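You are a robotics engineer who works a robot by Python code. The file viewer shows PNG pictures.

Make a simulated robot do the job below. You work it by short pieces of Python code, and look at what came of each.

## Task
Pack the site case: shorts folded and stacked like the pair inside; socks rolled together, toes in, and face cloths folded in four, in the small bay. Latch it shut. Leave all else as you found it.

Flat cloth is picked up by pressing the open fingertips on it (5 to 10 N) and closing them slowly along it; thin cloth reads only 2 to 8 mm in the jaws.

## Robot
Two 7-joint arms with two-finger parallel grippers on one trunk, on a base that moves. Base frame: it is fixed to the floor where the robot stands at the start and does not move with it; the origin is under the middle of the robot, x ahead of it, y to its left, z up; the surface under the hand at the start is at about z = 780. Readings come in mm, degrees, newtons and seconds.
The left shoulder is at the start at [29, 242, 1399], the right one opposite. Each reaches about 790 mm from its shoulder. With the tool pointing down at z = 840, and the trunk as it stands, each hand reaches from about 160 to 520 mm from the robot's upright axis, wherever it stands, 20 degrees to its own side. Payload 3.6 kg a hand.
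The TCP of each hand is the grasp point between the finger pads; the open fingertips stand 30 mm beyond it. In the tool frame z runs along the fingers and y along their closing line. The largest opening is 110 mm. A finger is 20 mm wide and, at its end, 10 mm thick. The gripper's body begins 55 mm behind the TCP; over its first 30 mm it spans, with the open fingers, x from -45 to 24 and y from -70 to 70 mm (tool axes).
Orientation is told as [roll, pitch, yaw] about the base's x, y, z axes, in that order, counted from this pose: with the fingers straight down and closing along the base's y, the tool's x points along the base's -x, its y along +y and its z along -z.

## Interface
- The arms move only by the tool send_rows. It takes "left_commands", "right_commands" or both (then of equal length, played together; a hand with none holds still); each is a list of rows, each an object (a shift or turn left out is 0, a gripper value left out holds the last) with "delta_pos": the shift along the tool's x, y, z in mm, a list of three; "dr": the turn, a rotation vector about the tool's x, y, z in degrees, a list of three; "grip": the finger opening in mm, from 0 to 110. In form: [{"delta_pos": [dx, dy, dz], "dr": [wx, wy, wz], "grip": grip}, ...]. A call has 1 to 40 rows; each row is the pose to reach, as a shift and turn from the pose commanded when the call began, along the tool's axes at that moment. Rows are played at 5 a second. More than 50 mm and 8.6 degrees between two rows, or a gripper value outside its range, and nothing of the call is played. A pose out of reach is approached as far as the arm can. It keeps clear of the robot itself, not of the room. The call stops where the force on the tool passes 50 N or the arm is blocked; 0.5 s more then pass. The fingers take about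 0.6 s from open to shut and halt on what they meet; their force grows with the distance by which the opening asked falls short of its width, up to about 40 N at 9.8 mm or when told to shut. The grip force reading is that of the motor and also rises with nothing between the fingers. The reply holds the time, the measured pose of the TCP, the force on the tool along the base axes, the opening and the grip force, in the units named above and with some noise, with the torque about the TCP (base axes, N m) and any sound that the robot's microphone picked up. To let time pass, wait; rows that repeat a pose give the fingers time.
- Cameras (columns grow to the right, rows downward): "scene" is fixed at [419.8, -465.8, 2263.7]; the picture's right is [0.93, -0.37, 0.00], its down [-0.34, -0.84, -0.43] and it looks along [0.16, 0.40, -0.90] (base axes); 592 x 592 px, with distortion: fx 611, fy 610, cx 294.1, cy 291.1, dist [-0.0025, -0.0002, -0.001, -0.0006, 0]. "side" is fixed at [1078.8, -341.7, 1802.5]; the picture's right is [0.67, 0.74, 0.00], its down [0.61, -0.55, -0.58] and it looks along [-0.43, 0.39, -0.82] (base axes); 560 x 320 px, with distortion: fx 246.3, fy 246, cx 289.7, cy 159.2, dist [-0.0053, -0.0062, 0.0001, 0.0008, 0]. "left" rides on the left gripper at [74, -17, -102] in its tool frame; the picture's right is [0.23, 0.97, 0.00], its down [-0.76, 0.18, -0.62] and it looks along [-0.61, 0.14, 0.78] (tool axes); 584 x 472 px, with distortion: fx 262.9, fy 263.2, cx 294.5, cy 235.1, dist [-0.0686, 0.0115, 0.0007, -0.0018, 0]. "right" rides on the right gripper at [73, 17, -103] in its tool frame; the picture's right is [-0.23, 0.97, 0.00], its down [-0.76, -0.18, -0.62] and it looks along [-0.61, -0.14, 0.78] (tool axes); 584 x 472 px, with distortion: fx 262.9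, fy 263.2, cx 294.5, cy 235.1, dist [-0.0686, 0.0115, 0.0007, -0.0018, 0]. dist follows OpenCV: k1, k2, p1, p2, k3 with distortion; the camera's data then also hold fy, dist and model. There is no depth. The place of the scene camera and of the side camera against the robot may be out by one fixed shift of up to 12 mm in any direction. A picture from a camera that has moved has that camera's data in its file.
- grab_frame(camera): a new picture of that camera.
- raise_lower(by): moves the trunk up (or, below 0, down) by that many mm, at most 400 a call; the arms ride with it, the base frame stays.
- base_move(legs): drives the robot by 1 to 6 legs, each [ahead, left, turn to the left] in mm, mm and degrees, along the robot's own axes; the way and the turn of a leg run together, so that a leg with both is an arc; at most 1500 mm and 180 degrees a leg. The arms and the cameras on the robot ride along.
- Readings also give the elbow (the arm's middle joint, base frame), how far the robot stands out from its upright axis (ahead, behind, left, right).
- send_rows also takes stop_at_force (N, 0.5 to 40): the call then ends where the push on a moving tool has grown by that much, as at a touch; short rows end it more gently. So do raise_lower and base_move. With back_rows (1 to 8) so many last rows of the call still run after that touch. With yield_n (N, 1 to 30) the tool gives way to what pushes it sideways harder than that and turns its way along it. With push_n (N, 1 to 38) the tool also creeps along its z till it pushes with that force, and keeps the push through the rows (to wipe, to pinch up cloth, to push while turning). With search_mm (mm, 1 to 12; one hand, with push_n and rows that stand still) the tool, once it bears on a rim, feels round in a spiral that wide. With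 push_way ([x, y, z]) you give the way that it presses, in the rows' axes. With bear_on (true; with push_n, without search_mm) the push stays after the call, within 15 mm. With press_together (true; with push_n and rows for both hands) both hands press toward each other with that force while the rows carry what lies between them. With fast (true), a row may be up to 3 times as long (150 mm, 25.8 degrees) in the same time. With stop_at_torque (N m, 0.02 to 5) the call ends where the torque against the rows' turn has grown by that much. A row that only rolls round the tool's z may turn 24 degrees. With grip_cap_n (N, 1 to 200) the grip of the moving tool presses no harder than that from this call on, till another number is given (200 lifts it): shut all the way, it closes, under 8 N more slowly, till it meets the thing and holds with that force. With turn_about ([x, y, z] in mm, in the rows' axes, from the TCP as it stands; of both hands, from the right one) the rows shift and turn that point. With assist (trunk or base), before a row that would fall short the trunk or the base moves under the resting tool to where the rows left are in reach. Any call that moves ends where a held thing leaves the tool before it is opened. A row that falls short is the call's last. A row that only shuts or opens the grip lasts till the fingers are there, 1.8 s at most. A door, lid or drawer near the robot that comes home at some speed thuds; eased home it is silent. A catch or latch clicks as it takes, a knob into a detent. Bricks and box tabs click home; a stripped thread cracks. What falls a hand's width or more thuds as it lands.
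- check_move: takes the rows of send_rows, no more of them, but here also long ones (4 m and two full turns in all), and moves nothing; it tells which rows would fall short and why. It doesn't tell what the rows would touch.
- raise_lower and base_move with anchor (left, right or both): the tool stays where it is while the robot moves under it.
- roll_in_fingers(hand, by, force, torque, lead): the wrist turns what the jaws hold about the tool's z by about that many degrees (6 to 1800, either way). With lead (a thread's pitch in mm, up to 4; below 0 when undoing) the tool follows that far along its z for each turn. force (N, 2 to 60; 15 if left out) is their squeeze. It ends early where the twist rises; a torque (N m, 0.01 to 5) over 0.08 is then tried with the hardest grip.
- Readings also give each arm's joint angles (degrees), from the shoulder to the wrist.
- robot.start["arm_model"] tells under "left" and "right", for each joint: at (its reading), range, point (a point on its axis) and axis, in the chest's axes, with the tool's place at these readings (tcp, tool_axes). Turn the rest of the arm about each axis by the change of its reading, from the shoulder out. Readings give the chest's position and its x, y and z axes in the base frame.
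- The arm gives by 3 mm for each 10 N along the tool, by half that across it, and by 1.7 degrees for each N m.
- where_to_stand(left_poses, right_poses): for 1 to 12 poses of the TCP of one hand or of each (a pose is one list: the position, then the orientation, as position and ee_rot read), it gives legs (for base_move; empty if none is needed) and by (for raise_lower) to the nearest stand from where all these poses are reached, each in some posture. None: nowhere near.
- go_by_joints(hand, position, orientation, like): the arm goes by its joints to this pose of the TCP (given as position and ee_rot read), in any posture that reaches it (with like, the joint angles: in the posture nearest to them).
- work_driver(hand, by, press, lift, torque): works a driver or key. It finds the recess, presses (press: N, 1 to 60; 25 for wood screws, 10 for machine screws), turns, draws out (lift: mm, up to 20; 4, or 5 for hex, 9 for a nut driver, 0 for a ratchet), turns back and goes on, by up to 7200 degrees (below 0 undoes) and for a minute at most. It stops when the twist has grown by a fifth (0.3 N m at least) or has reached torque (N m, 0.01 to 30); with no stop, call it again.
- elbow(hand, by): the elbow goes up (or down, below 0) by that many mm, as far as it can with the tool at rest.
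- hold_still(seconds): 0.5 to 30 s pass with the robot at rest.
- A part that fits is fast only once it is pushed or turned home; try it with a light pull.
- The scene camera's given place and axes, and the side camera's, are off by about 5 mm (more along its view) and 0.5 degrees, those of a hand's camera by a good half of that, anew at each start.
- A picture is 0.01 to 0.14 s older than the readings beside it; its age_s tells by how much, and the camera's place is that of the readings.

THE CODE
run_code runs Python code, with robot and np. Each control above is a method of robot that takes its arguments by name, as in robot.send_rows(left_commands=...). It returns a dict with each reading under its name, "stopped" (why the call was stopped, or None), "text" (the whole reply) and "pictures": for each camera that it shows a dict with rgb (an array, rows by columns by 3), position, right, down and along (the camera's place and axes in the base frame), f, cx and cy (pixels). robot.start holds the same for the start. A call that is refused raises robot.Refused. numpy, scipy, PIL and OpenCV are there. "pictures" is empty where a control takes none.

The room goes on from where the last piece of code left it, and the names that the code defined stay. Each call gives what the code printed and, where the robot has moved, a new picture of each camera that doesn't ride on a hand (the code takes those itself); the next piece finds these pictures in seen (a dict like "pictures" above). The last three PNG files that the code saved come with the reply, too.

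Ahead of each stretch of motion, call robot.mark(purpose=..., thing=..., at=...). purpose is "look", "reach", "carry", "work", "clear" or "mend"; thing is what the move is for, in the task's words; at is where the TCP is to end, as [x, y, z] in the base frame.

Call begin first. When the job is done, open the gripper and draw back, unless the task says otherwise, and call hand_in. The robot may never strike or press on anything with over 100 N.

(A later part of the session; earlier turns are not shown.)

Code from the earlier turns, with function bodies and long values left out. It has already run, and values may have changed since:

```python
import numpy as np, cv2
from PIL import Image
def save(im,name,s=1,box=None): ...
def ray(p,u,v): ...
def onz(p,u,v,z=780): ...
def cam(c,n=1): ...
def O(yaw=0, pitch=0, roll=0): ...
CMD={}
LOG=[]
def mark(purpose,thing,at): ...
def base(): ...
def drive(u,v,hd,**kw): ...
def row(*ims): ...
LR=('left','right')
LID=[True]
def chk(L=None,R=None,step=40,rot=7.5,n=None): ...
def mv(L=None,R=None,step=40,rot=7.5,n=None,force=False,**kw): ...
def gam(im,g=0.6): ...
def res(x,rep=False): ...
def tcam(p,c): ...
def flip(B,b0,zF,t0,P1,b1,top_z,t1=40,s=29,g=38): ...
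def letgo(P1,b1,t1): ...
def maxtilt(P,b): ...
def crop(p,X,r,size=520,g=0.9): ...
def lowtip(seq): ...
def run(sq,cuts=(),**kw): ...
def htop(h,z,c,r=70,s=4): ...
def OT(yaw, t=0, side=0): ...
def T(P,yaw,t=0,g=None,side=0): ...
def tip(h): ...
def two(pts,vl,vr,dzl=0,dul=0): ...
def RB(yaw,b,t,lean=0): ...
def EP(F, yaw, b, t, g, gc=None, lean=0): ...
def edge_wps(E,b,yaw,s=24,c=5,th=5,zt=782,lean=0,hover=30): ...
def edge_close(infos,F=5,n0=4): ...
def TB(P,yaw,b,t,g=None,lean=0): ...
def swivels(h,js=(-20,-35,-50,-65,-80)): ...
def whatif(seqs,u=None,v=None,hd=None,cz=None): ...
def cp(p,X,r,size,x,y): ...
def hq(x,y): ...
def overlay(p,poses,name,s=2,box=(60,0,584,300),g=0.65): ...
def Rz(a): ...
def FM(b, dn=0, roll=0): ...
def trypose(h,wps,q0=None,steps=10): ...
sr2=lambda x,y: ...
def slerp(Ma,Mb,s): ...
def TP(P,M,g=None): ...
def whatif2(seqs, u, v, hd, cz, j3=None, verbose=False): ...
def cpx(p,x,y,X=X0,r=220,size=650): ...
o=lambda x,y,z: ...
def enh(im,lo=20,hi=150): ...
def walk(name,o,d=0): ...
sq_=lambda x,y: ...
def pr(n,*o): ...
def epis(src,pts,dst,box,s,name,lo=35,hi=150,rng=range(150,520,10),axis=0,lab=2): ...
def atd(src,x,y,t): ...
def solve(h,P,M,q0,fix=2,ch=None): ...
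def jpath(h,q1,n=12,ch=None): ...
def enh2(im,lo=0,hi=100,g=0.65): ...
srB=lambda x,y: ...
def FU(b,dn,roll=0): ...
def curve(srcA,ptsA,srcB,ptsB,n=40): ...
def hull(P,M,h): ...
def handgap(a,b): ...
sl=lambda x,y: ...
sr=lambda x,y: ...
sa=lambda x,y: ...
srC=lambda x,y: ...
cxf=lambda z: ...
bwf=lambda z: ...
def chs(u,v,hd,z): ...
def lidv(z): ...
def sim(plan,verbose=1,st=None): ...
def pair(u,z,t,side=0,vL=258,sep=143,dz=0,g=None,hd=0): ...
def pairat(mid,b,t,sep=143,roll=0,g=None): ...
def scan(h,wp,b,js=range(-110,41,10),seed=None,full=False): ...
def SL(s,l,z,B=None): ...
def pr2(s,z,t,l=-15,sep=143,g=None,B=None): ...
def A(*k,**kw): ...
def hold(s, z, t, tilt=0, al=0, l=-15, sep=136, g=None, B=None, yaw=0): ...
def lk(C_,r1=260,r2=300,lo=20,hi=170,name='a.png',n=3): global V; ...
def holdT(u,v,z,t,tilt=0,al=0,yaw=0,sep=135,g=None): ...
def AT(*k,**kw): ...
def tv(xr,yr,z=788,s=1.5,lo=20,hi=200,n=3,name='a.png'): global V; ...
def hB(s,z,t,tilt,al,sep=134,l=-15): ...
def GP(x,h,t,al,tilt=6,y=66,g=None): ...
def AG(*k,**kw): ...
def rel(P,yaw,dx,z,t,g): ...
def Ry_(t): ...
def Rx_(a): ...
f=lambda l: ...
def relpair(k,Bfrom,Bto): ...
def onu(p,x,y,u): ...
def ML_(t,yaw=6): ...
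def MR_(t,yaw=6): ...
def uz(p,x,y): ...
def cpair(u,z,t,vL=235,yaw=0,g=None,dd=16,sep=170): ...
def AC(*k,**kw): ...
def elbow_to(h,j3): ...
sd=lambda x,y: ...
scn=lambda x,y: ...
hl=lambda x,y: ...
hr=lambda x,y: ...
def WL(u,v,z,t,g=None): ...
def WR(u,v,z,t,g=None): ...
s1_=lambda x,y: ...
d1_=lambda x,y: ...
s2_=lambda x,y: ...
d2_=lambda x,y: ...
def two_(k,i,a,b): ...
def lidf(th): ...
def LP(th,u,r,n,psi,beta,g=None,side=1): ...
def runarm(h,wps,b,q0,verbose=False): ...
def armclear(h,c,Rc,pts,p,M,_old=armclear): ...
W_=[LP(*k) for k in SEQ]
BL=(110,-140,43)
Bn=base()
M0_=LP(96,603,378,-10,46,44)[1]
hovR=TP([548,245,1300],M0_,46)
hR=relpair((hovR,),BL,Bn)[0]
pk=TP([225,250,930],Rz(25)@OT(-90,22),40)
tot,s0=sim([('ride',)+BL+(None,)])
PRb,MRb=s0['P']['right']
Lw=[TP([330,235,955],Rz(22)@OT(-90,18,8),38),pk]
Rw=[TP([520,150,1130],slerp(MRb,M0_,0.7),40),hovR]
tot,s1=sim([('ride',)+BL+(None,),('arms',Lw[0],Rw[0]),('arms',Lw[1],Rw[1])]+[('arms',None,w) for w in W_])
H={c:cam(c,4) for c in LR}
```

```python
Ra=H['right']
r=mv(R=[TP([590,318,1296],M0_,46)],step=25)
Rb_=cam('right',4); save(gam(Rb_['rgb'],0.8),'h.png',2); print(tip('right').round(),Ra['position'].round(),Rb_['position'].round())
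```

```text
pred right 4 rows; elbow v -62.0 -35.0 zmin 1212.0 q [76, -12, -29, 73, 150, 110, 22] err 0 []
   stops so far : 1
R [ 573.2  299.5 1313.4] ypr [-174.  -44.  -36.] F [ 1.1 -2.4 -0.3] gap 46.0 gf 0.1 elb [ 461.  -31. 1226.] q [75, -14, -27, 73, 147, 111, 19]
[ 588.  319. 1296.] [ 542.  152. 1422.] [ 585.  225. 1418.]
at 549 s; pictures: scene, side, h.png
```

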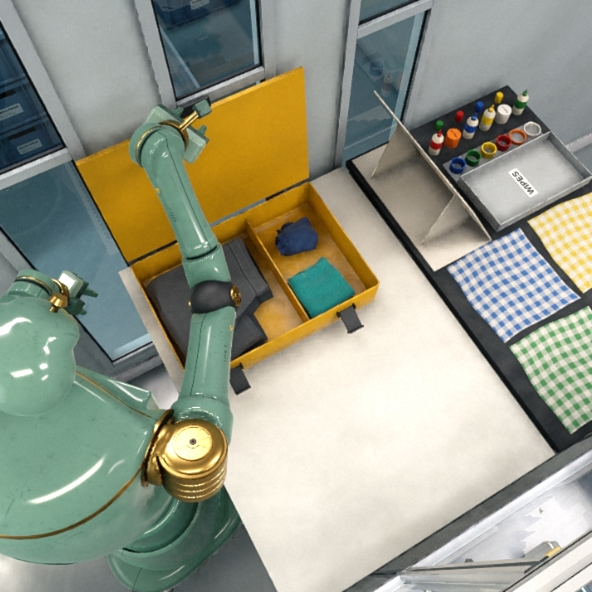

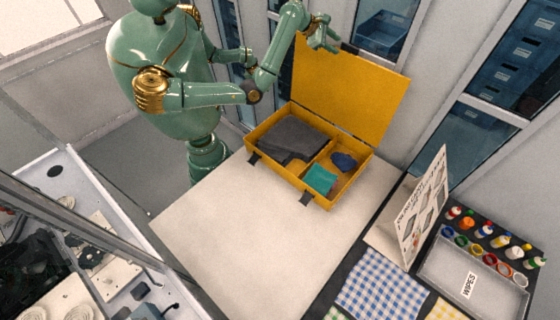

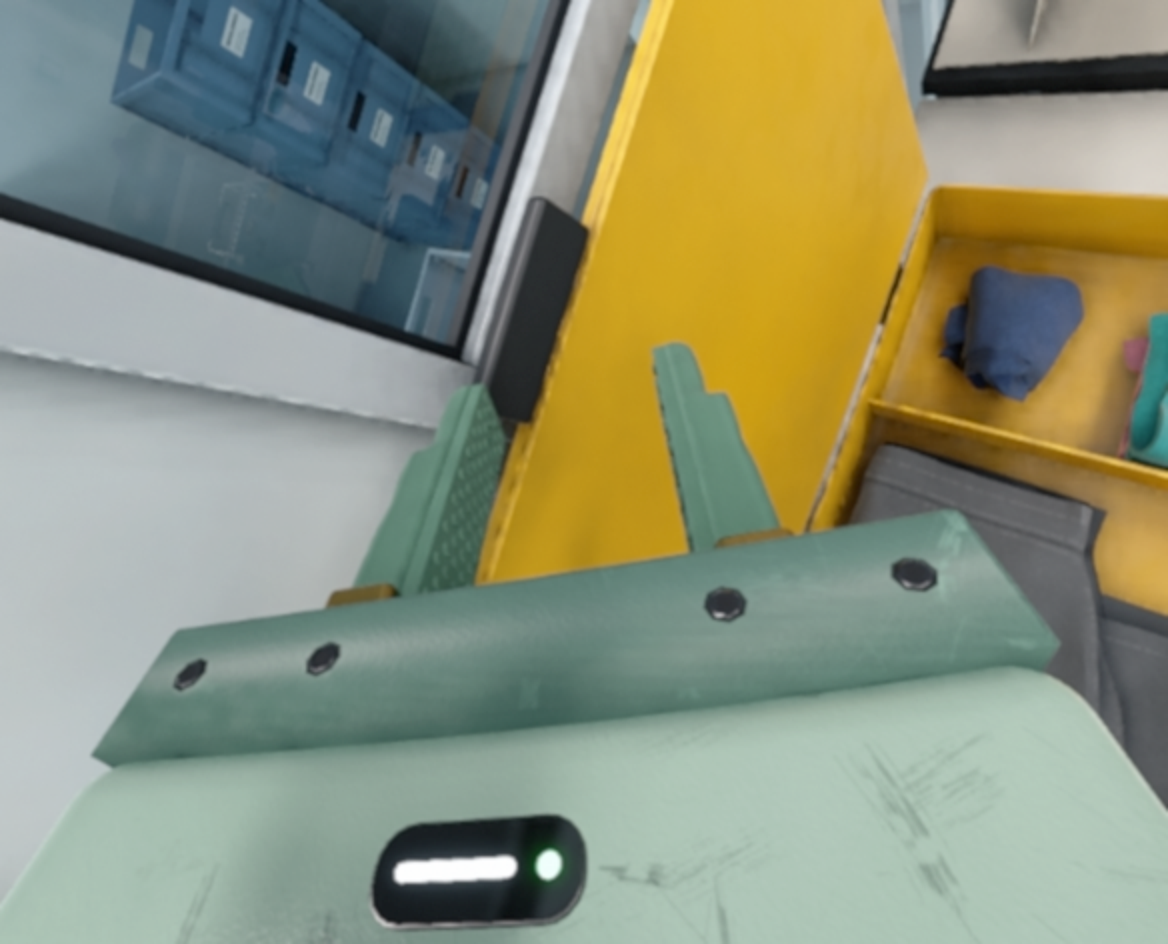

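```python
h2=lambda p,x,y:(p,(x+0.5)/2-0.5,(y+0.5)/2-0.5)
for nm,a_,b_ in [('near root',(453,298),(527,423)),('far root',(502,140),(589,232)),('far top front',(462,107),(543,198)),('far top back',(449,110),(530,199)),('window corner',(403,250),(460,360)),('lid far bottom',(858,133),(927,178)),('rim far back',(866,146),(932,187)),('divider back top',(815,347),(871,402))]:
    pr(nm,h2(Ra,*a_),h2(Rb_,*b_))
def onv(p,x,y,v):
    d=ray(p,x,y); return p['position']+d*(v-p['position'][1])/d[1]
A_=np.array(Image.fromarray(gam(Ra['rgb'],0.6)).crop((170,30,290,170)).resize((720,840),Image.BICUBIC))
B_=np.array(Image.fromarray(gam(Rb_['rgb'],0.6)).crop((205,85,325,225)).resize((720,840),Image.BICUBIC))
save(row(A_,B_),'a.png')
```

```text
near root [ 573.  365. 1263.] [[-0.5, 0.3], [0.6, -0.4]]
far root [ 651.  365. 1262.] [[-0.2, 0.2], [0.2, -0.2]]
far top front [ 654.  373. 1282.] [[-0.5, 0.6], [0.7, -0.7]]
far top back [ 651.  376. 1285.] [[-0.0, -0.0], [0.0, -0.0]]
window corner [ 590.  400. 1274.] [[-1.2, 0.5], [1.4, -0.7]]
lid far bottom [871. 320. 919.] [[-0.4, 0.5], [0.4, -0.6]]
rim far back [885. 322. 877.] [[-0.1, -0.0], [0.0, -0.0]]
divider back top [682. 316. 845.] [[-0.3, 0.2], [0.3, -0.3]]
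at 549 s; pictures: a.png
```

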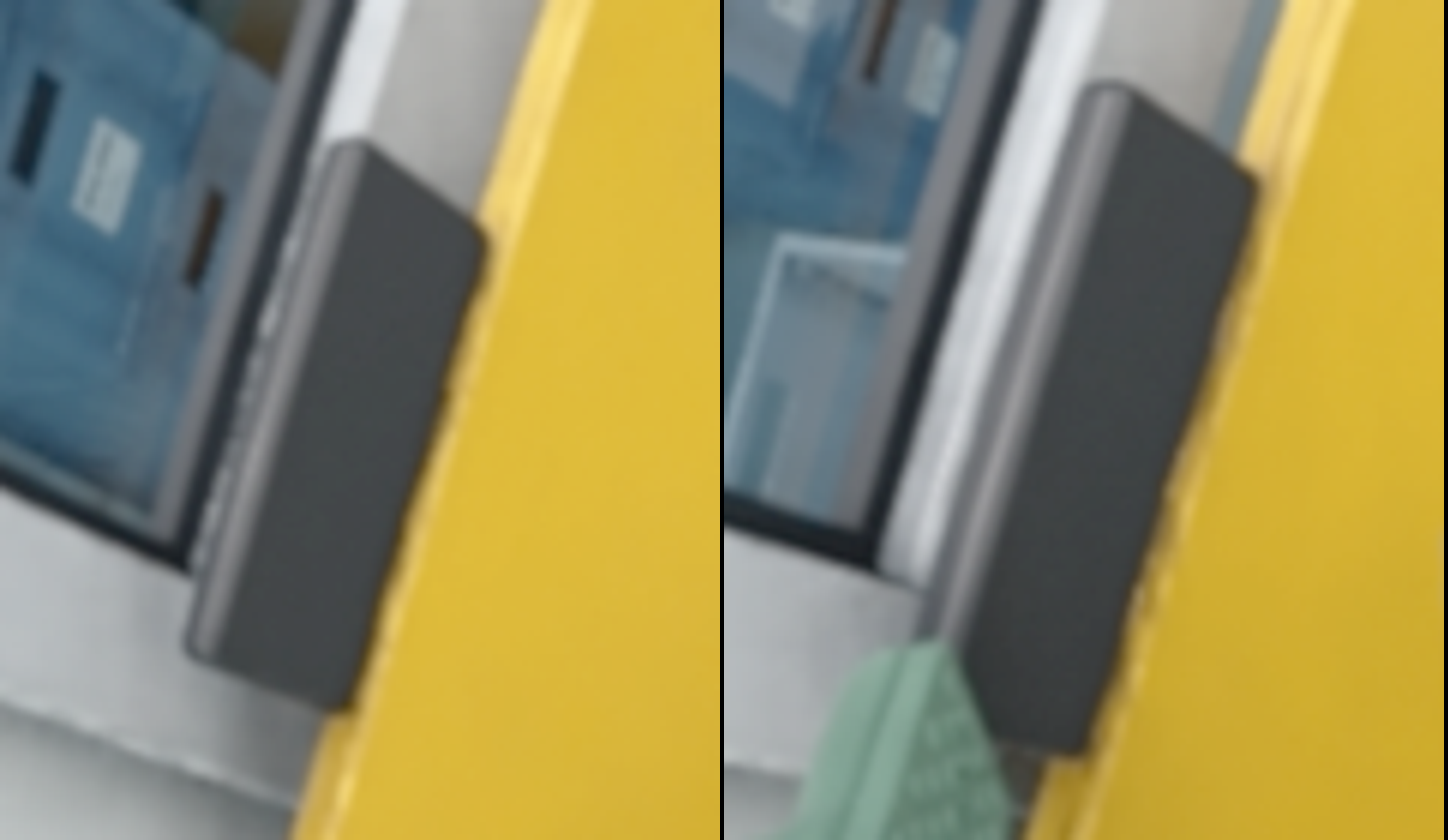

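```python
print('sill front',onz(*h2(Rb_,480,362),1272).round(),onz(*h2(Rb_,590,20),1272).round())
HV,HZ=324.,890.
def fing(w,th,sg):
    P,M,g=w; er,en=lidf(th); out=[]
    for zz in np.linspace(30,-30,25):
        for x in (-10,0,10):
            for y in (0,5,10):
                X=P+M@np.array([x,sg*(g/2+y),zz])-np.array([0,HV,HZ]); out.append((X@er,X@en))
    return np.array(out)
def hit(F,dr,dn):
    r_=F[:,0]-dr; n_=F[:,1]-dn
    return np.any(((r_<374)&(n_>-3)&(n_<11))|((r_<399)&(n_>2)&(n_<11)))
def play_(k,dr=0):
    w=LP(*k); th=k[0]; Fu,Fl=fing(w,th,-1),fing(w,th,1); ds=np.arange(-45,46)
    hu=[d for d in ds if hit(Fu,dr,d)]; hl=[d for d in ds if hit(Fl,dr,d)]
    return (max(hl) if hl else None, min(hu) if hu else None, round(Fl[:,0].min()), round(Fu[:,0].min()))
SEQ=[(96,622,387.5,2.5,46,44,46),(88,620,383,2,46,40,44),(78,618,380,4,45,32,40),(60,614,374,8,44,14,34),(40,612,368,9,42,-4,30),(20,610,366,10,42,-18,30),(8,610,374,10,42,-24,30),(0,610,386,9,42,-26,30)]
for k in SEQ:
    w=LP(*k); print(k,(w[0]+30*w[1][:,2]).round(),[play_(k,dr) for dr in (-7,0,7)])
```

```text
sill front [ 590.  392. 1272.] [ 732.  390. 1272.]
(96, 622, 387.5, 2.5, 46, 44, 46) [ 622.  367. 1275.] [(np.int64(-15), None, 364, 392), (np.int64(-12), np.int64(0), 364, 392), (np.int64(-12), np.int64(-9), 364, 392)]
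(88, 620, 383, 2, 46, 40, 44) [ 620.  313. 1273.] [(np.int64(-12), np.int64(2), 361, 386), (np.int64(-12), np.int64(-6), 361, 386), (np.int64(-12), np.int64(-14), 361, 386)]
(78, 618, 380, 4, 45, 32, 40) [ 618.  249. 1263.] [(np.int64(-10), np.int64(1), 362, 380), (np.int64(-10), np.int64(-5), 362, 380), (np.int64(-10), np.int64(-12), 362, 380)]
(60, 614, 374, 8, 44, 14, 34) [ 614.  144. 1218.] [(np.int64(-6), np.int64(6), 362, 370), (np.int64(-6), np.int64(4), 362, 370), (np.int64(-6), np.int64(1), 362, 370)]
(40, 612, 368, 9, 42, -4, 30) [ 612.   48. 1133.] [(np.int64(-3), np.int64(13), 361, 359), (np.int64(-2), np.int64(13), 361, 359), (np.int64(-2), np.int64(13), 361, 359)]
(20, 610, 366, 10, 42, -18, 30) [ 610.  -17. 1025.] [(np.int64(8), np.int64(14), 362, 353), (np.int64(11), np.int64(14), 362, 353), (np.int64(12), np.int64(14), 362, 353)]
(8, 610, 374, 10, 42, -24, 30) [610. -45. 952.] [(np.int64(7), np.int64(13), 371, 360), (np.int64(12), np.int64(13), 371, 360), (np.int64(17), np.int64(13), 371, 360)]
(0, 610, 386, 9, 42, -26, 30) [610. -62. 899.] [(np.int64(0), np.int64(12), 383, 371), (np.int64(4), np.int64(12), 383, 371), (np.int64(9), np.int64(12), 383, 371)]
at 549 s; pictures: none, as the robot has not moved
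```

```python
SEQ=[(96,622,388,3.5,46,44,46),(87,620,387.5,3.5,46,42,46),(76,618,381,7,45,30,44),(60,614,373,10,44,14,42),(40,612,366,12,42,-4,42),(20,610,364,6,42,-18,42),(9,610,372,6,42,-24,42),(0,610,386,8,42,-26,42)]
for k in SEQ:
    w=LP(*k); print(k,(w[0]+30*w[1][:,2]).round(),[tuple(None if a is None else int(a) for a in play_(k,dr)[:2]) for dr in (-7,0,7)],play_(k)[2:])
w0=LP(*SEQ[0]); P0=w0[0]+30*w0[1][:,2]
mark('reach','site case',w0[0])
r=mv(R=[TP(P0+[-4,-6,17],M0_,46)],n=[3])
Rc_=cam('right',3)
overlay(Rc_,[(w0[0],w0[1],46)],'a.png',3,(150,60,420,300),0.7)
print(tip('right').round(1))
```

```text
(96, 622, 388, 3.5, 46, 44, 46) [ 622.  368. 1276.] [(-16, None), (-11, 3), (-11, -8)] (365, 393)
(87, 620, 387.5, 3.5, 46, 42, 46) [ 620.  307. 1277.] [(-16, 10), (-11, 2), (-11, -7)] (365, 392)
(76, 618, 381, 7, 45, 30, 44) [ 618.  239. 1261.] [(-10, 8), (-10, 2), (-10, -3)] (363, 382)
(60, 614, 373, 10, 44, 14, 42) [ 614.  146. 1218.] [(-8, 12), (-8, 10), (-8, 7)] (361, 369)
(40, 612, 366, 12, 42, -4, 42) [ 612.   51. 1134.] [(-6, 22), (-5, 22), (-4, 22)] (360, 357)
(20, 610, 364, 6, 42, -18, 42) [ 610.  -16. 1020.] [(-2, 15), (1, 15), (2, 15)] (361, 350)
(9, 610, 372, 6, 42, -24, 42) [610. -42. 954.] [(-1, 15), (3, 15), (8, 15)] (370, 356)
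(0, 610, 386, 8, 42, -26, 42) [610. -62. 898.] [(-9, 16), (-4, 16), (2, 16)] (385, 369)
  pred right 3 rows; elbow v -25.0 -14.0 zmin 1236.0 q [82, -19, -19, 51, 151, 93, 24] err 0 []
   stops so far : 1
R [ 601.5  342.9 1310.1] ypr [-174.  -44.  -35.] F [ 1.1 -2.4 -0.2] gap 46.0 gf 0.1 elb [ 442.  -13. 1266.] q [82, -20, -19, 52, 150, 93, 24]
[ 616.5  362.  1292.4]
at 550 s; pictures: scene, side, a.png
```

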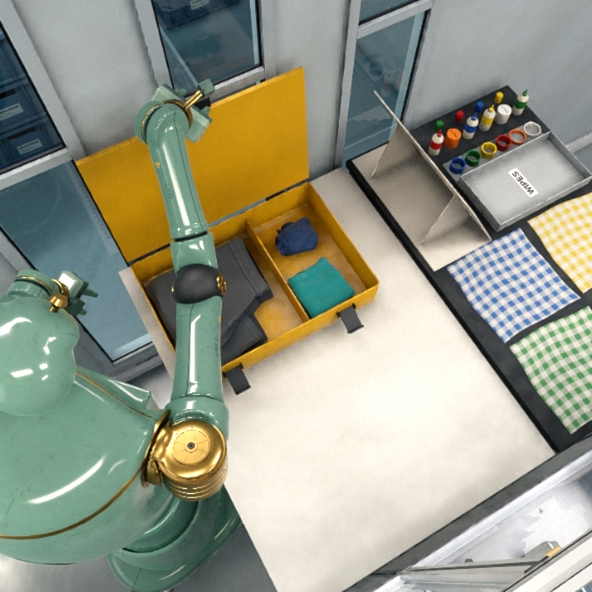

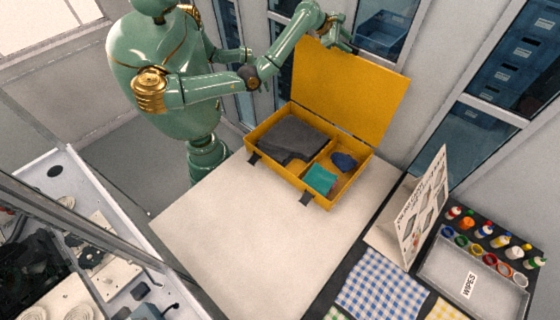

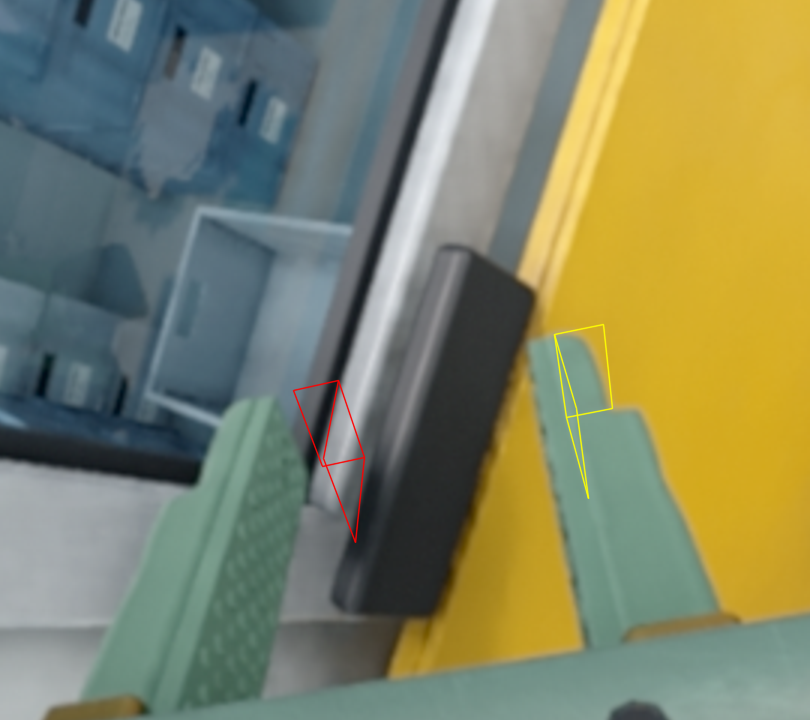

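```python
h3=lambda x,y:(Rc_,(x+0.5)/3-0.5+150,(y+0.5)/3-0.5+60)
h6a=lambda x,y:(Ra,(x+0.5)/6-0.5+170,(y+0.5)/6-0.5+30); h6b=lambda x,y:(Rb_,(x-724+0.5)/6-0.5+205,(y+0.5)/6-0.5+85)
pr('far root',h3(537,290),h6a(490,238),h6b(1260,180))
pr('near root',h3(433,618),h6a(345,715),h6b(1082,760))
pr('far top front',h3(468,246),h6a(365,138),h6b(1128,82))
pr('far top back',h3(442,245),h6a(332,143),h6b(1092,84))
pr('near top front',h3(358,614),h6a(212,665)); pr('near top back',h3(331,606),h6a(184,652))
r=mv(R=[w0],n=[3],stop_at_force=3)
print(tip('right').round(1))
Rd_=cam('right',3); save(gam(Rd_['rgb'],0.7),'a.png',3,(150,60,420,300))
```

```text
far root [ 651.  365. 1262.] [[-0.2, -0.4], [-0.5, 0.1], [0.8, 0.2]]
near root [ 574.  363. 1264.] [[0.1, -0.3], [-0.7, 0.2], [0.7, -0.0]]
far top front [ 652.  369. 1285.] [[0.6, -0.8], [-0.7, 0.5], [0.5, 0.1]]
far top back [ 651.  374. 1287.] [[0.9, -0.7], [-0.3, 0.4], [-0.3, 0.0]]
near top front [ 573.  367. 1285.] [[0.5, -0.2], [-0.3, 0.1]]
near top back [ 573.  372. 1288.] [[1.5, -0.7], [-1.1, 0.4]]
  pred right 3 rows; elbow v -13.0 -13.0 zmin 1260.0 q [81, -20, -18, 49, 151, 89, 25] err 0 []
   stops so far : 1
R [ 605.4  349.4 1293.9] ypr [-174.  -44.  -35.] F [ 1.2 -2.2 -0.2] gap 46.0 gf 0.0 elb [ 439.  -12. 1261.] q [81, -20, -18, 49, 150, 89, 25]
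[ 620.5  368.5 1276.3]
at 552 s; pictures: scene, side, a.png
```

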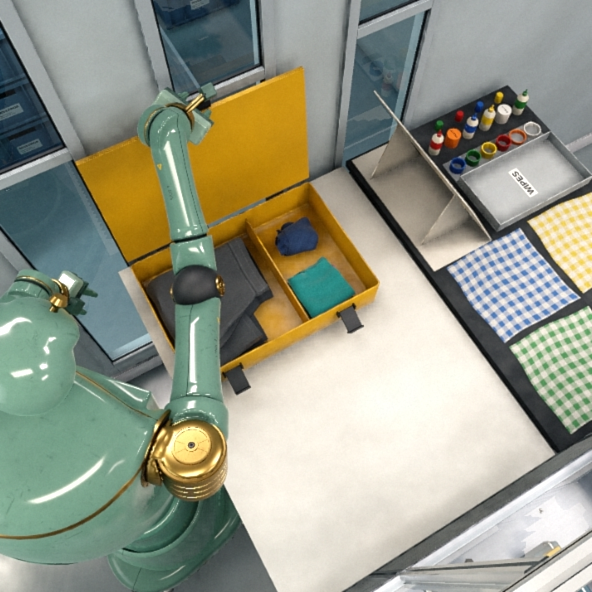

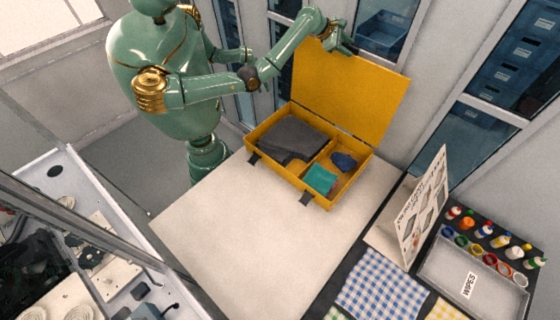

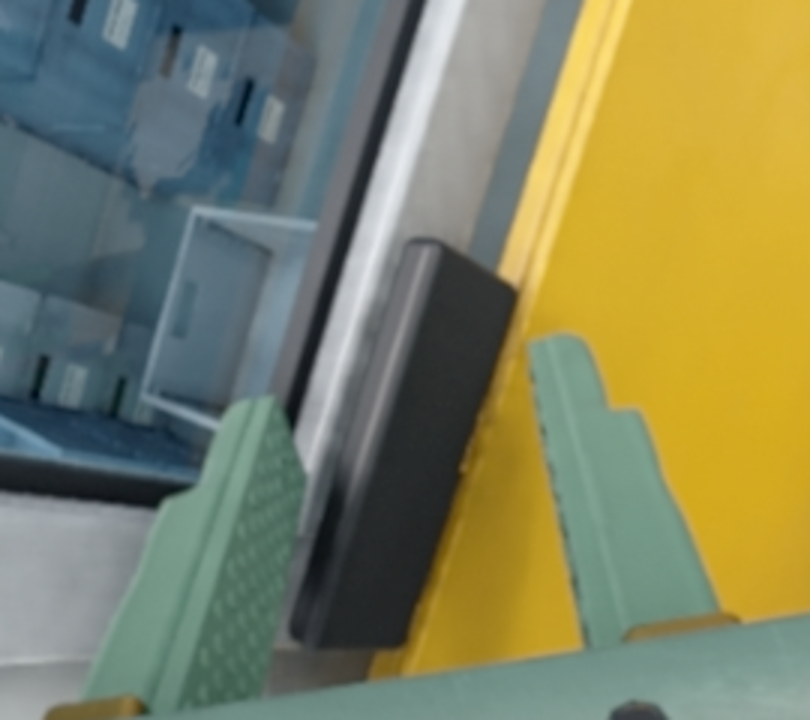

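```python
mark('work','site case',LP(*SEQ[-1])[0])
r=mv(R=[LP(91.5,621,387,3,46,43,46),LP(86,620,386.5,3,46,41,46),LP(81,619,384,5,45.5,36,45)],step=12,stop_at_force=10)
Rd_=cam('right',3); save(gam(Rd_['rgb'],0.7),'a.png',3,(150,60,420,300)); print(tip('right').round(1))
```

```text
pred right 10 rows; elbow v -64.0 -17.0 zmin 1155.0 q [61, -9, -23, 91, 142, 107, 23] err 0 []
   stops so far : 1
R [ 600.5  247.4 1285.4] ypr [171. -44. -49.] F [ 1.1 -3.6  1.2] gap 46.0 gf 0.1 elb [ 470.  -67. 1157.] q [62, -8, -25, 92, 143, 108, 24]
[ 617.5  267.6 1271.1]
at 556 s; pictures: scene, side, a.png
```

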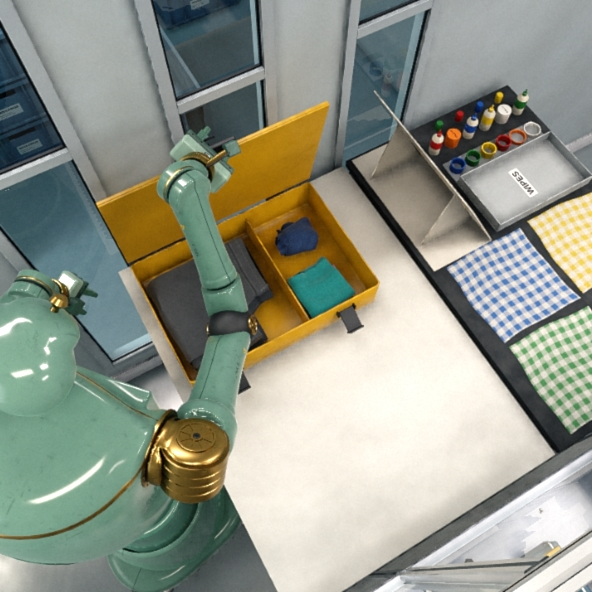

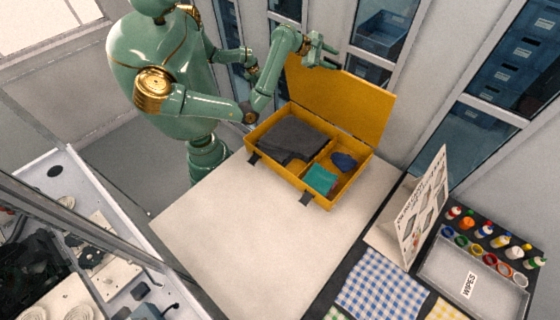

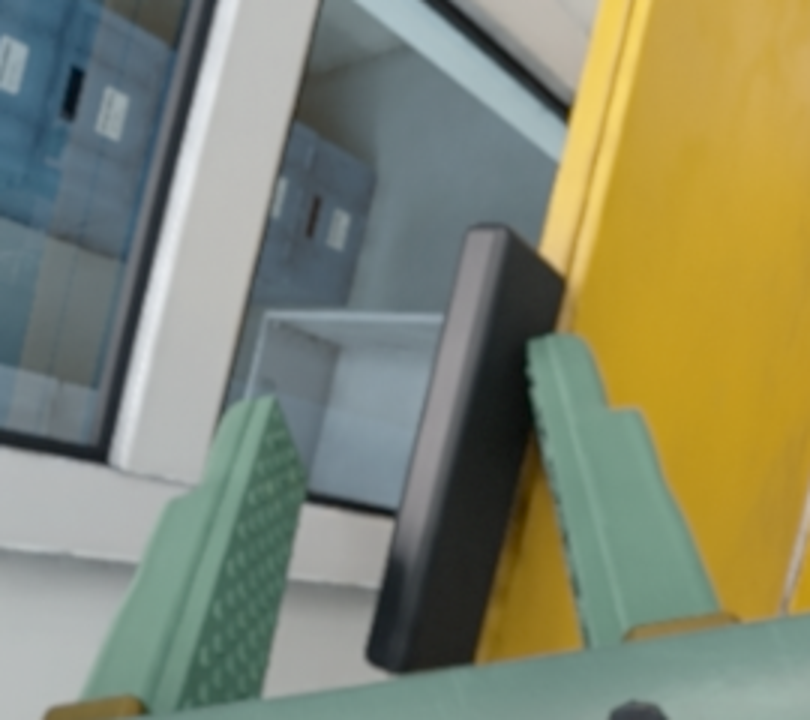

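```python
Ks=[(72,617,379,8,45,26,44),(60,614,373,10,44,14,42),(50,613,369,11,43,5,42),(40,612,366,12,42,-4,42),(30,611,365,9,42,-11,42),(20,610,365,6,42,-18,42),(14,610,368,6,42,-21,42),(8,610,373,6,42,-24,42)]
r=mv(R=[LP(*k) for k in Ks],step=22)
Rd_=cam('right',3); save(gam(Rd_['rgb'],0.7),'a.png',2); print(tip('right').round(1))
```

```text
pred right 25 rows; elbow v -396.0 -77.0 zmin 992.0 q [-16, 14, -6, 128, 157, 56, 90] err 0 []
   stops so far : 1
R [589.2 -62.3 962. ] ypr [132.  -6. -60.] F [ 1.5 -4.2 -4.9] gap 43.7 gf 2.4 elb [ 296. -399. 1004.] q [-17, 14, -6, 128, 156, 56, 90]
[609.6 -45.9 947.3]
at 561 s; pictures: scene, side, a.png
```

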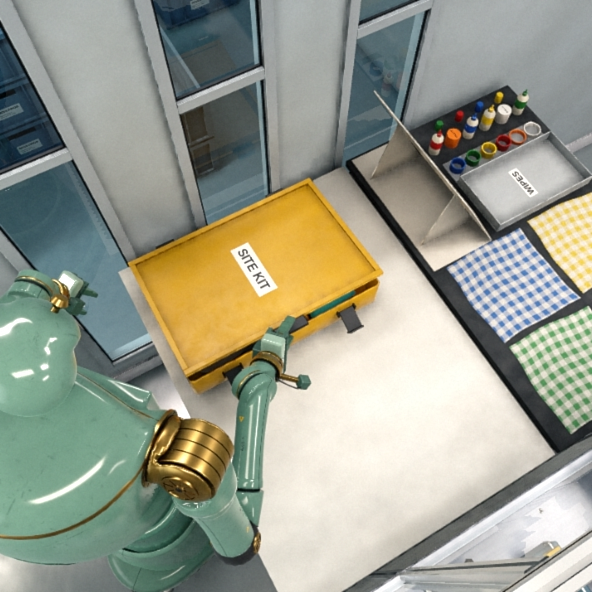

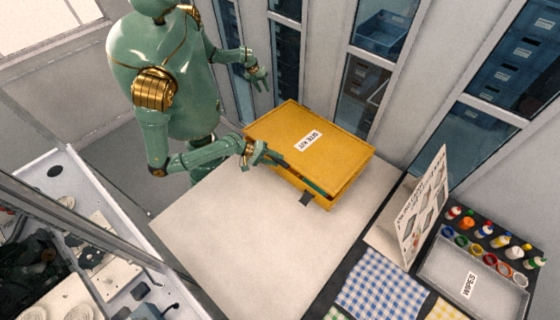

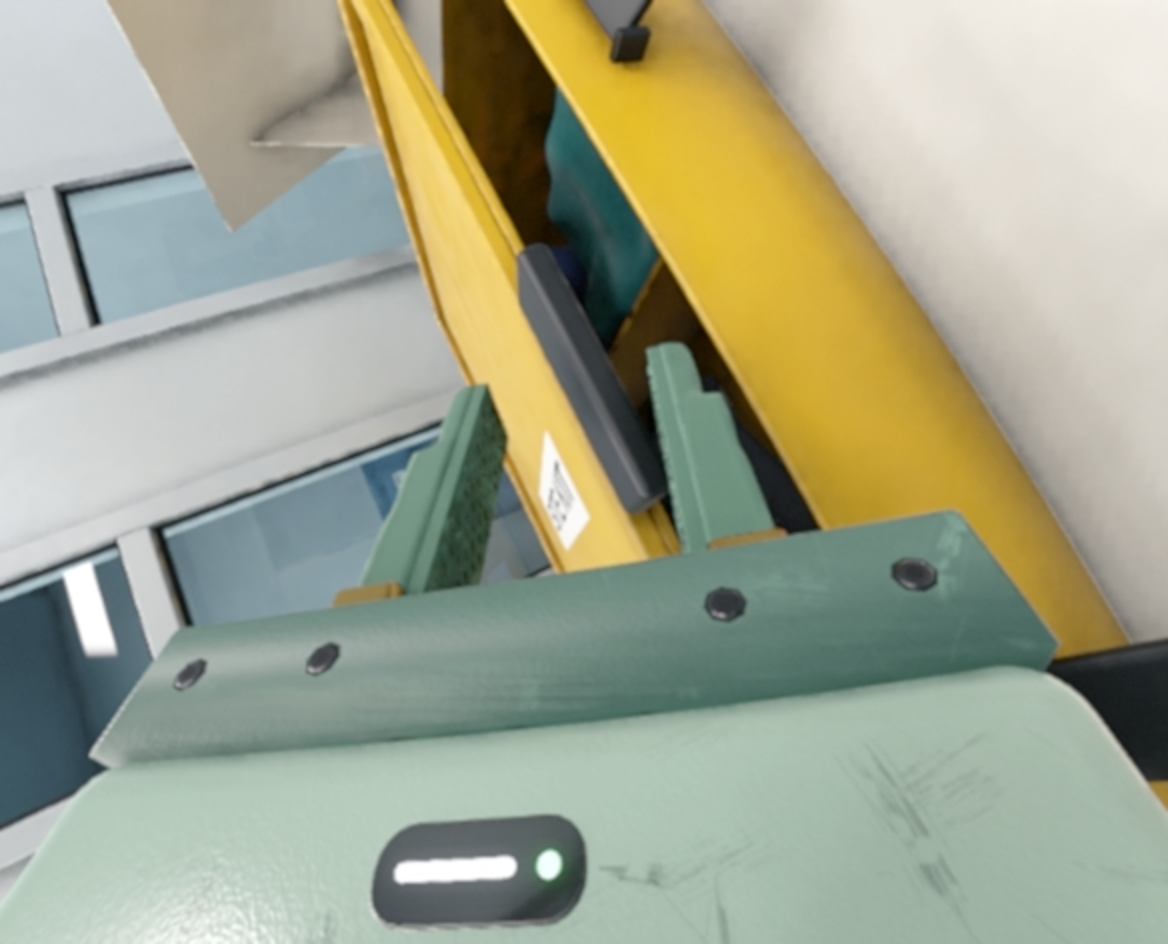

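```python
for x,y in [(512,8),(660,262),(818,525)]: print('rim',onz(*h2(Rd_,x,y),885).round(),onv(*h2(Rd_,x,y),-40).round())
for x,y in [(715,15),(900,275),(1120,625)]: print('foot',onz(*h2(Rd_,x,y),785).round(),onv(*h2(Rd_,x,y),-42).round())
for x,y in [(548,247),(662,495)]: print('tab',onv(*h2(Rd_,x,y),-71).round(),onv(*h2(Rd_,x,y),-66).round())
Ks=[(4.5,612,381,6,42,-25,42),(1.5,612,383,6,42,-26,42),(0,612,383,4,42,-26,42),(-1.5,612,383,2,42,-26,42)]
for k in Ks: print(k,play_(k))
r=mv(R=[LP(*k) for k in Ks],n=[2,3,3,3],stop_at_force=12)
print(LOG[-1][-300:])
Re_=cam('right',3); save(gam(Re_['rgb'],0.7),'a.png',2); print(tip('right').round(1))
```

```text
rim [792. -33. 885.] [781. -40. 890.]
rim [655. -28. 885.] [648. -40. 894.]
rim [543. -30. 885.] [544. -40. 893.]
foot [773. -36. 785.] [765. -42. 794.]
foot [614. -36. 785.] [612. -42. 795.]
foot [451. -35. 785.] [456. -42. 795.]
tab [643. -71. 946.] [647. -66. 944.]
tab [572. -71. 951.] [573. -66. 949.]
(4.5, 612, 381, 6, 42, -25, 42) (np.int64(-3), np.int64(15), 380, 365)
(1.5, 612, 383, 6, 42, -26, 42) (np.int64(-3), np.int64(14), 382, 366)
(0, 612, 383, 4, 42, -26, 42) (np.int64(-5), np.int64(12), 382, 366)
(-1.5, 612, 383, 2, 42, -26, 42) (np.int64(-7), np.int64(10), 382, 366)
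  pred right 11 rows; elbow v -416.0 -406.0 zmin 1006.0 q [-21, 15, -4, 115, 164, 29, 106] err 0 []
   stops so far : 1
R [591.3 -78.  896.1] ypr [132.   1. -65.] F [ 0.8 -2.7 -0.3] gap 42.9 gf 0.1 elb [ 319. -441. 1022.] q [-20, 24, -11, 115, 151, 33, 125]
s z of: [60.0, -350.0]
trunk travel left (down, up): [-413.0, 351.0]
robot x, y, heading: [126.1, -126.9, 49.4]
stands out: [440.0, 290.0, 480.0, 430.0]
chest position: [142.4, -108.9, 1298.9]
chest axes: [[0.6462, 0.7603, -0.0661], [-0.762, 0.6476, 0.0001], [0.0429, 0.0503, 0.9978]]
stops so far: 1
[611.3 -59.7 883.3]
at 565 s; pictures: scene, side, a.png
```

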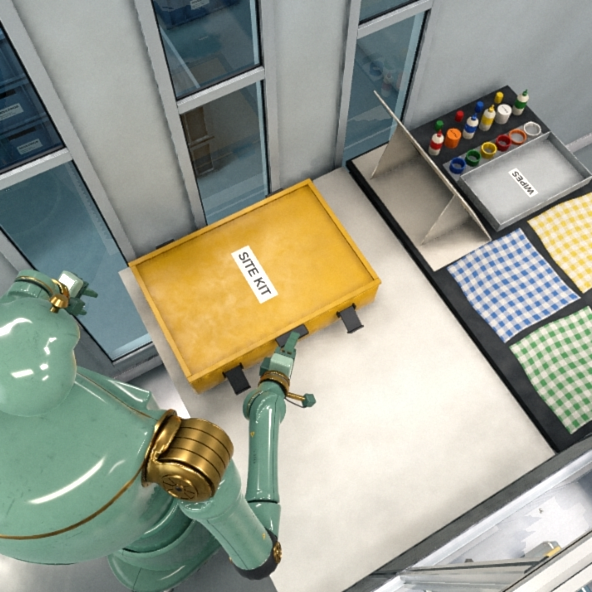

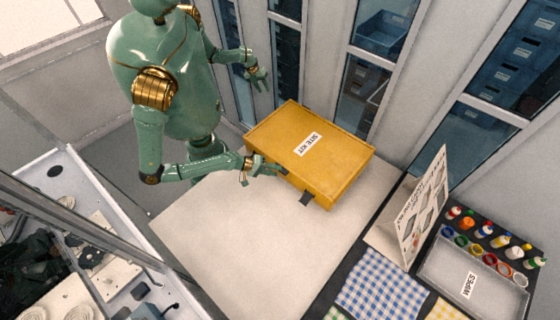

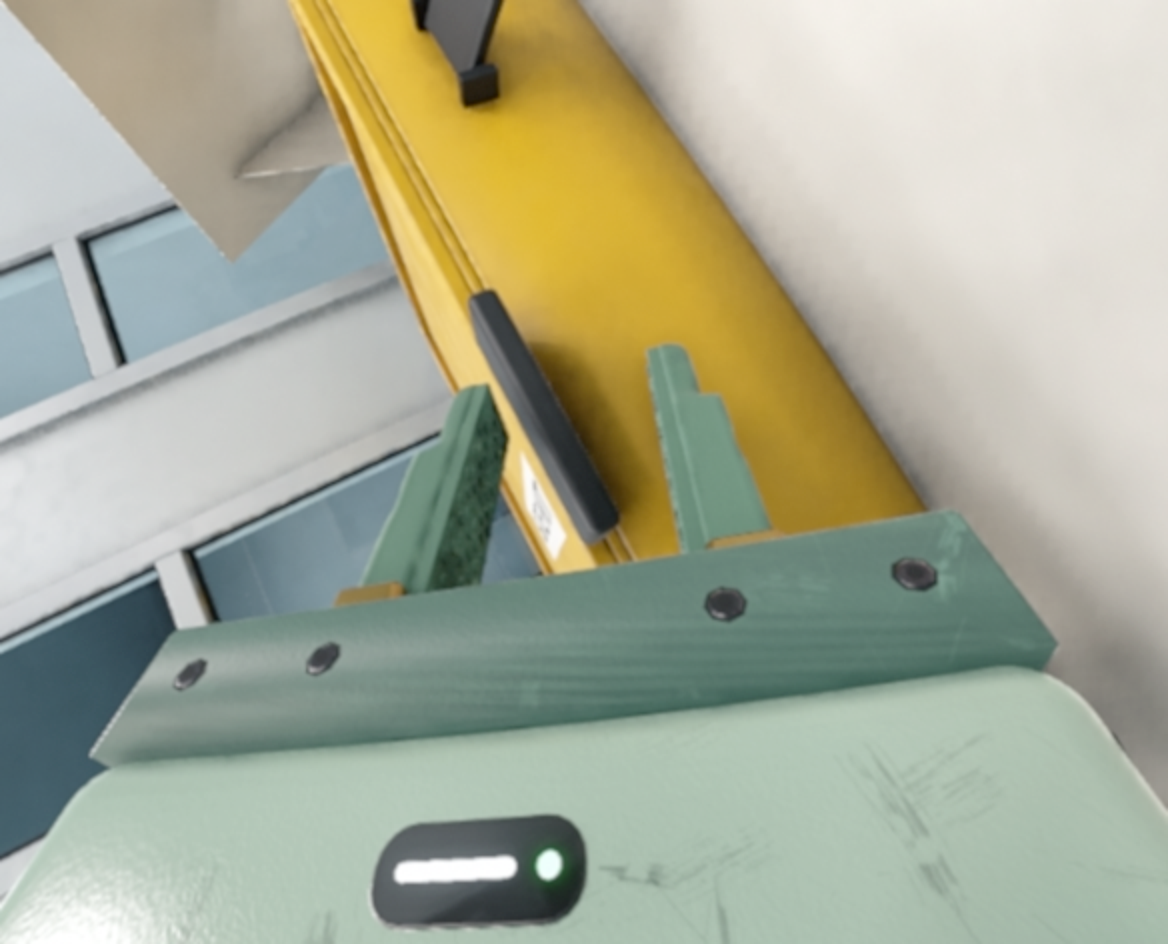

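```python
MLA=Rz(50)@Ry_(55)@O(90); GL=42
def QP(u,v,z,g=GL,M=None):
    M=MLA if M is None else M
    return TP(np.array([u,v,z])-g/2*M[:,1]+10*M[:,0],M,g)
print(MLA.round(2))
P_,M_=CMD['right']
w1=(P_+np.array([8,-52,6]),slerp(M_,MLA,0.3),42)
w2=QP(690,-150,835); w3=QP(730,-140,818)
mark('reach','site case latch',QP(770,-80,803)[0])
r=mv(R=[w1,w2],step=24)
La=cam('right',4)
r=mv(R=[w3],step=20)
Lb=cam('right',4)
save(row(gam(La['rgb'],0.7),gam(Lb['rgb'],0.7)),'a.png',1.4); print(La['position'].round(),Lb['position'].round())
```

```text
[[ 0.77 -0.37  0.53]
 [-0.64 -0.44  0.63]
 [-0.   -0.82 -0.57]]
  pred right 8 rows; elbow v -514.0 -461.0 zmin 1035.0 q [-11, 61, -24, 101, 164, 18, 155] err 0 []
   stops so far : 1
R [ 688.1 -166.9  870.5] ypr [140.  -0. -55.] F [ 1.  -2.3 -0.3] gap 42.9 gf 0.1 elb [ 470. -501. 1134.] q [-12, 61, -24, 101, 162, 18, 157]
  pred right 3 rows; elbow v -490.0 -471.0 zmin 1127.0 q [3, 60, -36, 89, 164, 12, 161] err 0 []
   stops so far : 1
R [ 728.6 -157.2  853.2] ypr [140.  -0. -55.] F [ 0.8 -2.3  0. ] gap 42.9 gf 0.1 elb [ 492. -474. 1125.] q [2, 60, -34, 90, 165, 12, 159]
[ 684. -288.  913.] [ 724. -279.  896.]
at 568 s; pictures: scene, side, a.png
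```

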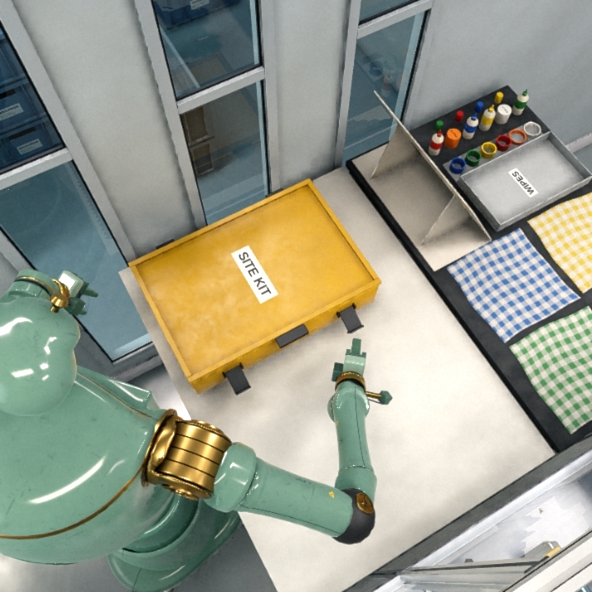

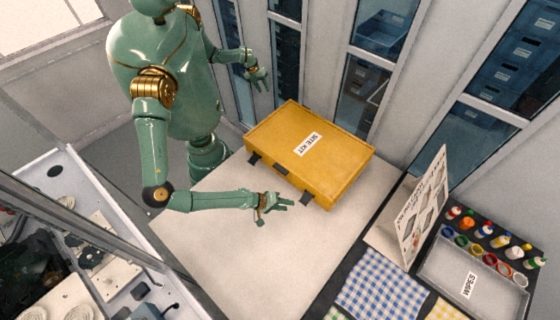

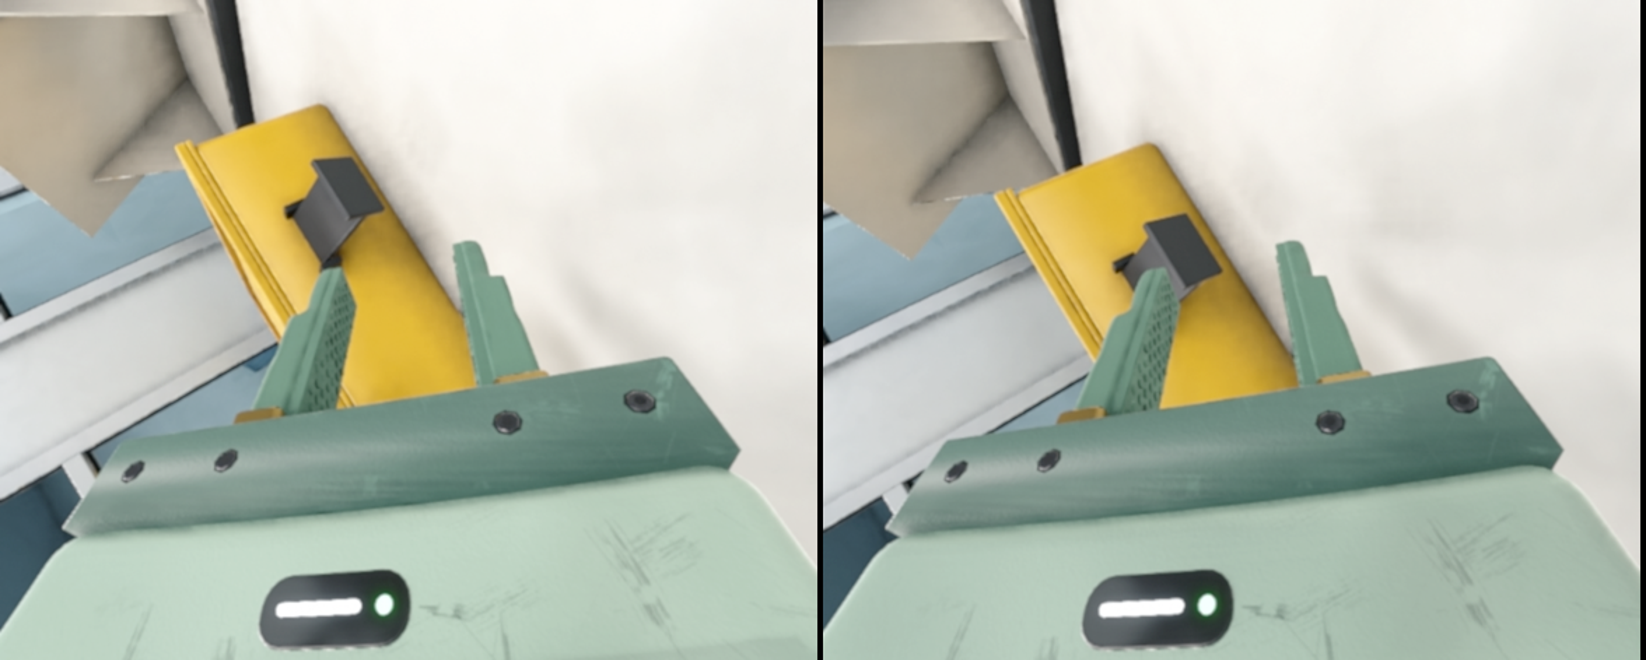

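```python
A_=np.array(Image.fromarray(gam(La['rgb'],0.55)).crop((180,90,300,210)).resize((780,780),Image.BICUBIC))
B_=np.array(Image.fromarray(gam(Lb['rgb'],0.55)).crop((190,125,310,245)).resize((780,780),Image.BICUBIC))
save(row(A_,B_),'a.png')
```

```text
at 568 s; pictures: a.png
```

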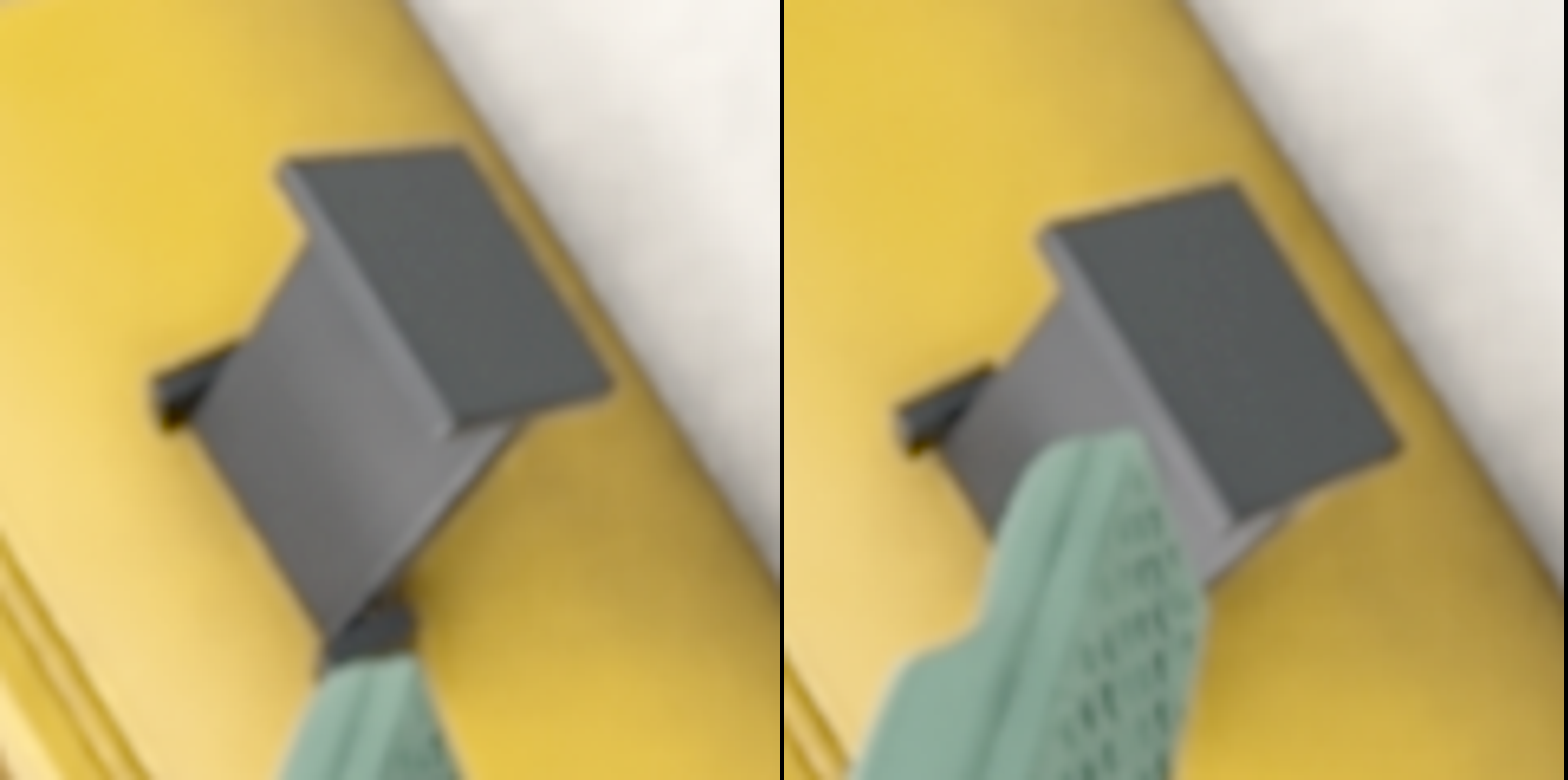

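```python
la=lambda x,y:(La,(x+0.5)/6.5-0.5+180,(y+0.5)/6.5-0.5+90); lb=lambda x,y:(Lb,(x-784+0.5)/6.5-0.5+190,(y+0.5)/6.5-0.5+125)
pr('hook far',la(290,158),lb(1050,226)); pr('thumb far',la(466,146),lb(1235,178)); pr('thumb near',la(616,388),lb(1404,448)); pr('hook near',la(458,424),lb(1236,520))
pr('plate root far',la(190,418),lb(938,446)); pr('lug far top',la(150,385),lb(895,415))
l14=lambda p,x,y:(p,(x+0.5)/1.4-0.5,(y+0.5)/1.4-0.5)
pr('lid corner top',l14(La,176,148),l14(Lb,995-823,194)); pr('lid corner bottom',l14(La,192,142),l14(Lb,1012-823,189)); pr('case foot corner',l14(La,325,104),l14(Lb,1155-823,143))
for x,y in [(440,300),(470,340)]: print('foot',onv(*l14(La,x,y),-42).round())
```

```text
hook far [796. -99. 842.] [[-1.0, 0.1], [1.1, -0.1]]
thumb far [798. -81. 812.] [[-0.9, 0.2], [0.9, -0.2]]
thumb near [757. -84. 814.] [[-0.6, 0.1], [0.6, -0.1]]
hook near [757. -97. 841.] [[-0.9, 0.2], [1.0, -0.2]]
plate root far [796. -42. 856.] [[-0.7, 0.0], [0.7, -0.0]]
lug far top [802. -46. 859.] [[-0.7, 0.0], [0.7, -0.0]]
lid corner top [891. -20. 898.] [[-1.1, -0.3], [1.2, 0.2]]
lid corner bottom [883. -31. 887.] [[-1.1, -0.2], [1.2, 0.2]]
case foot corner [878. -28. 780.] [[-0.5, 0.1], [0.5, -0.1]]
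foot [693. -42. 794.]
foot [656. -42. 791.]
at 568 s; pictures: none, as the robot has not moved
```

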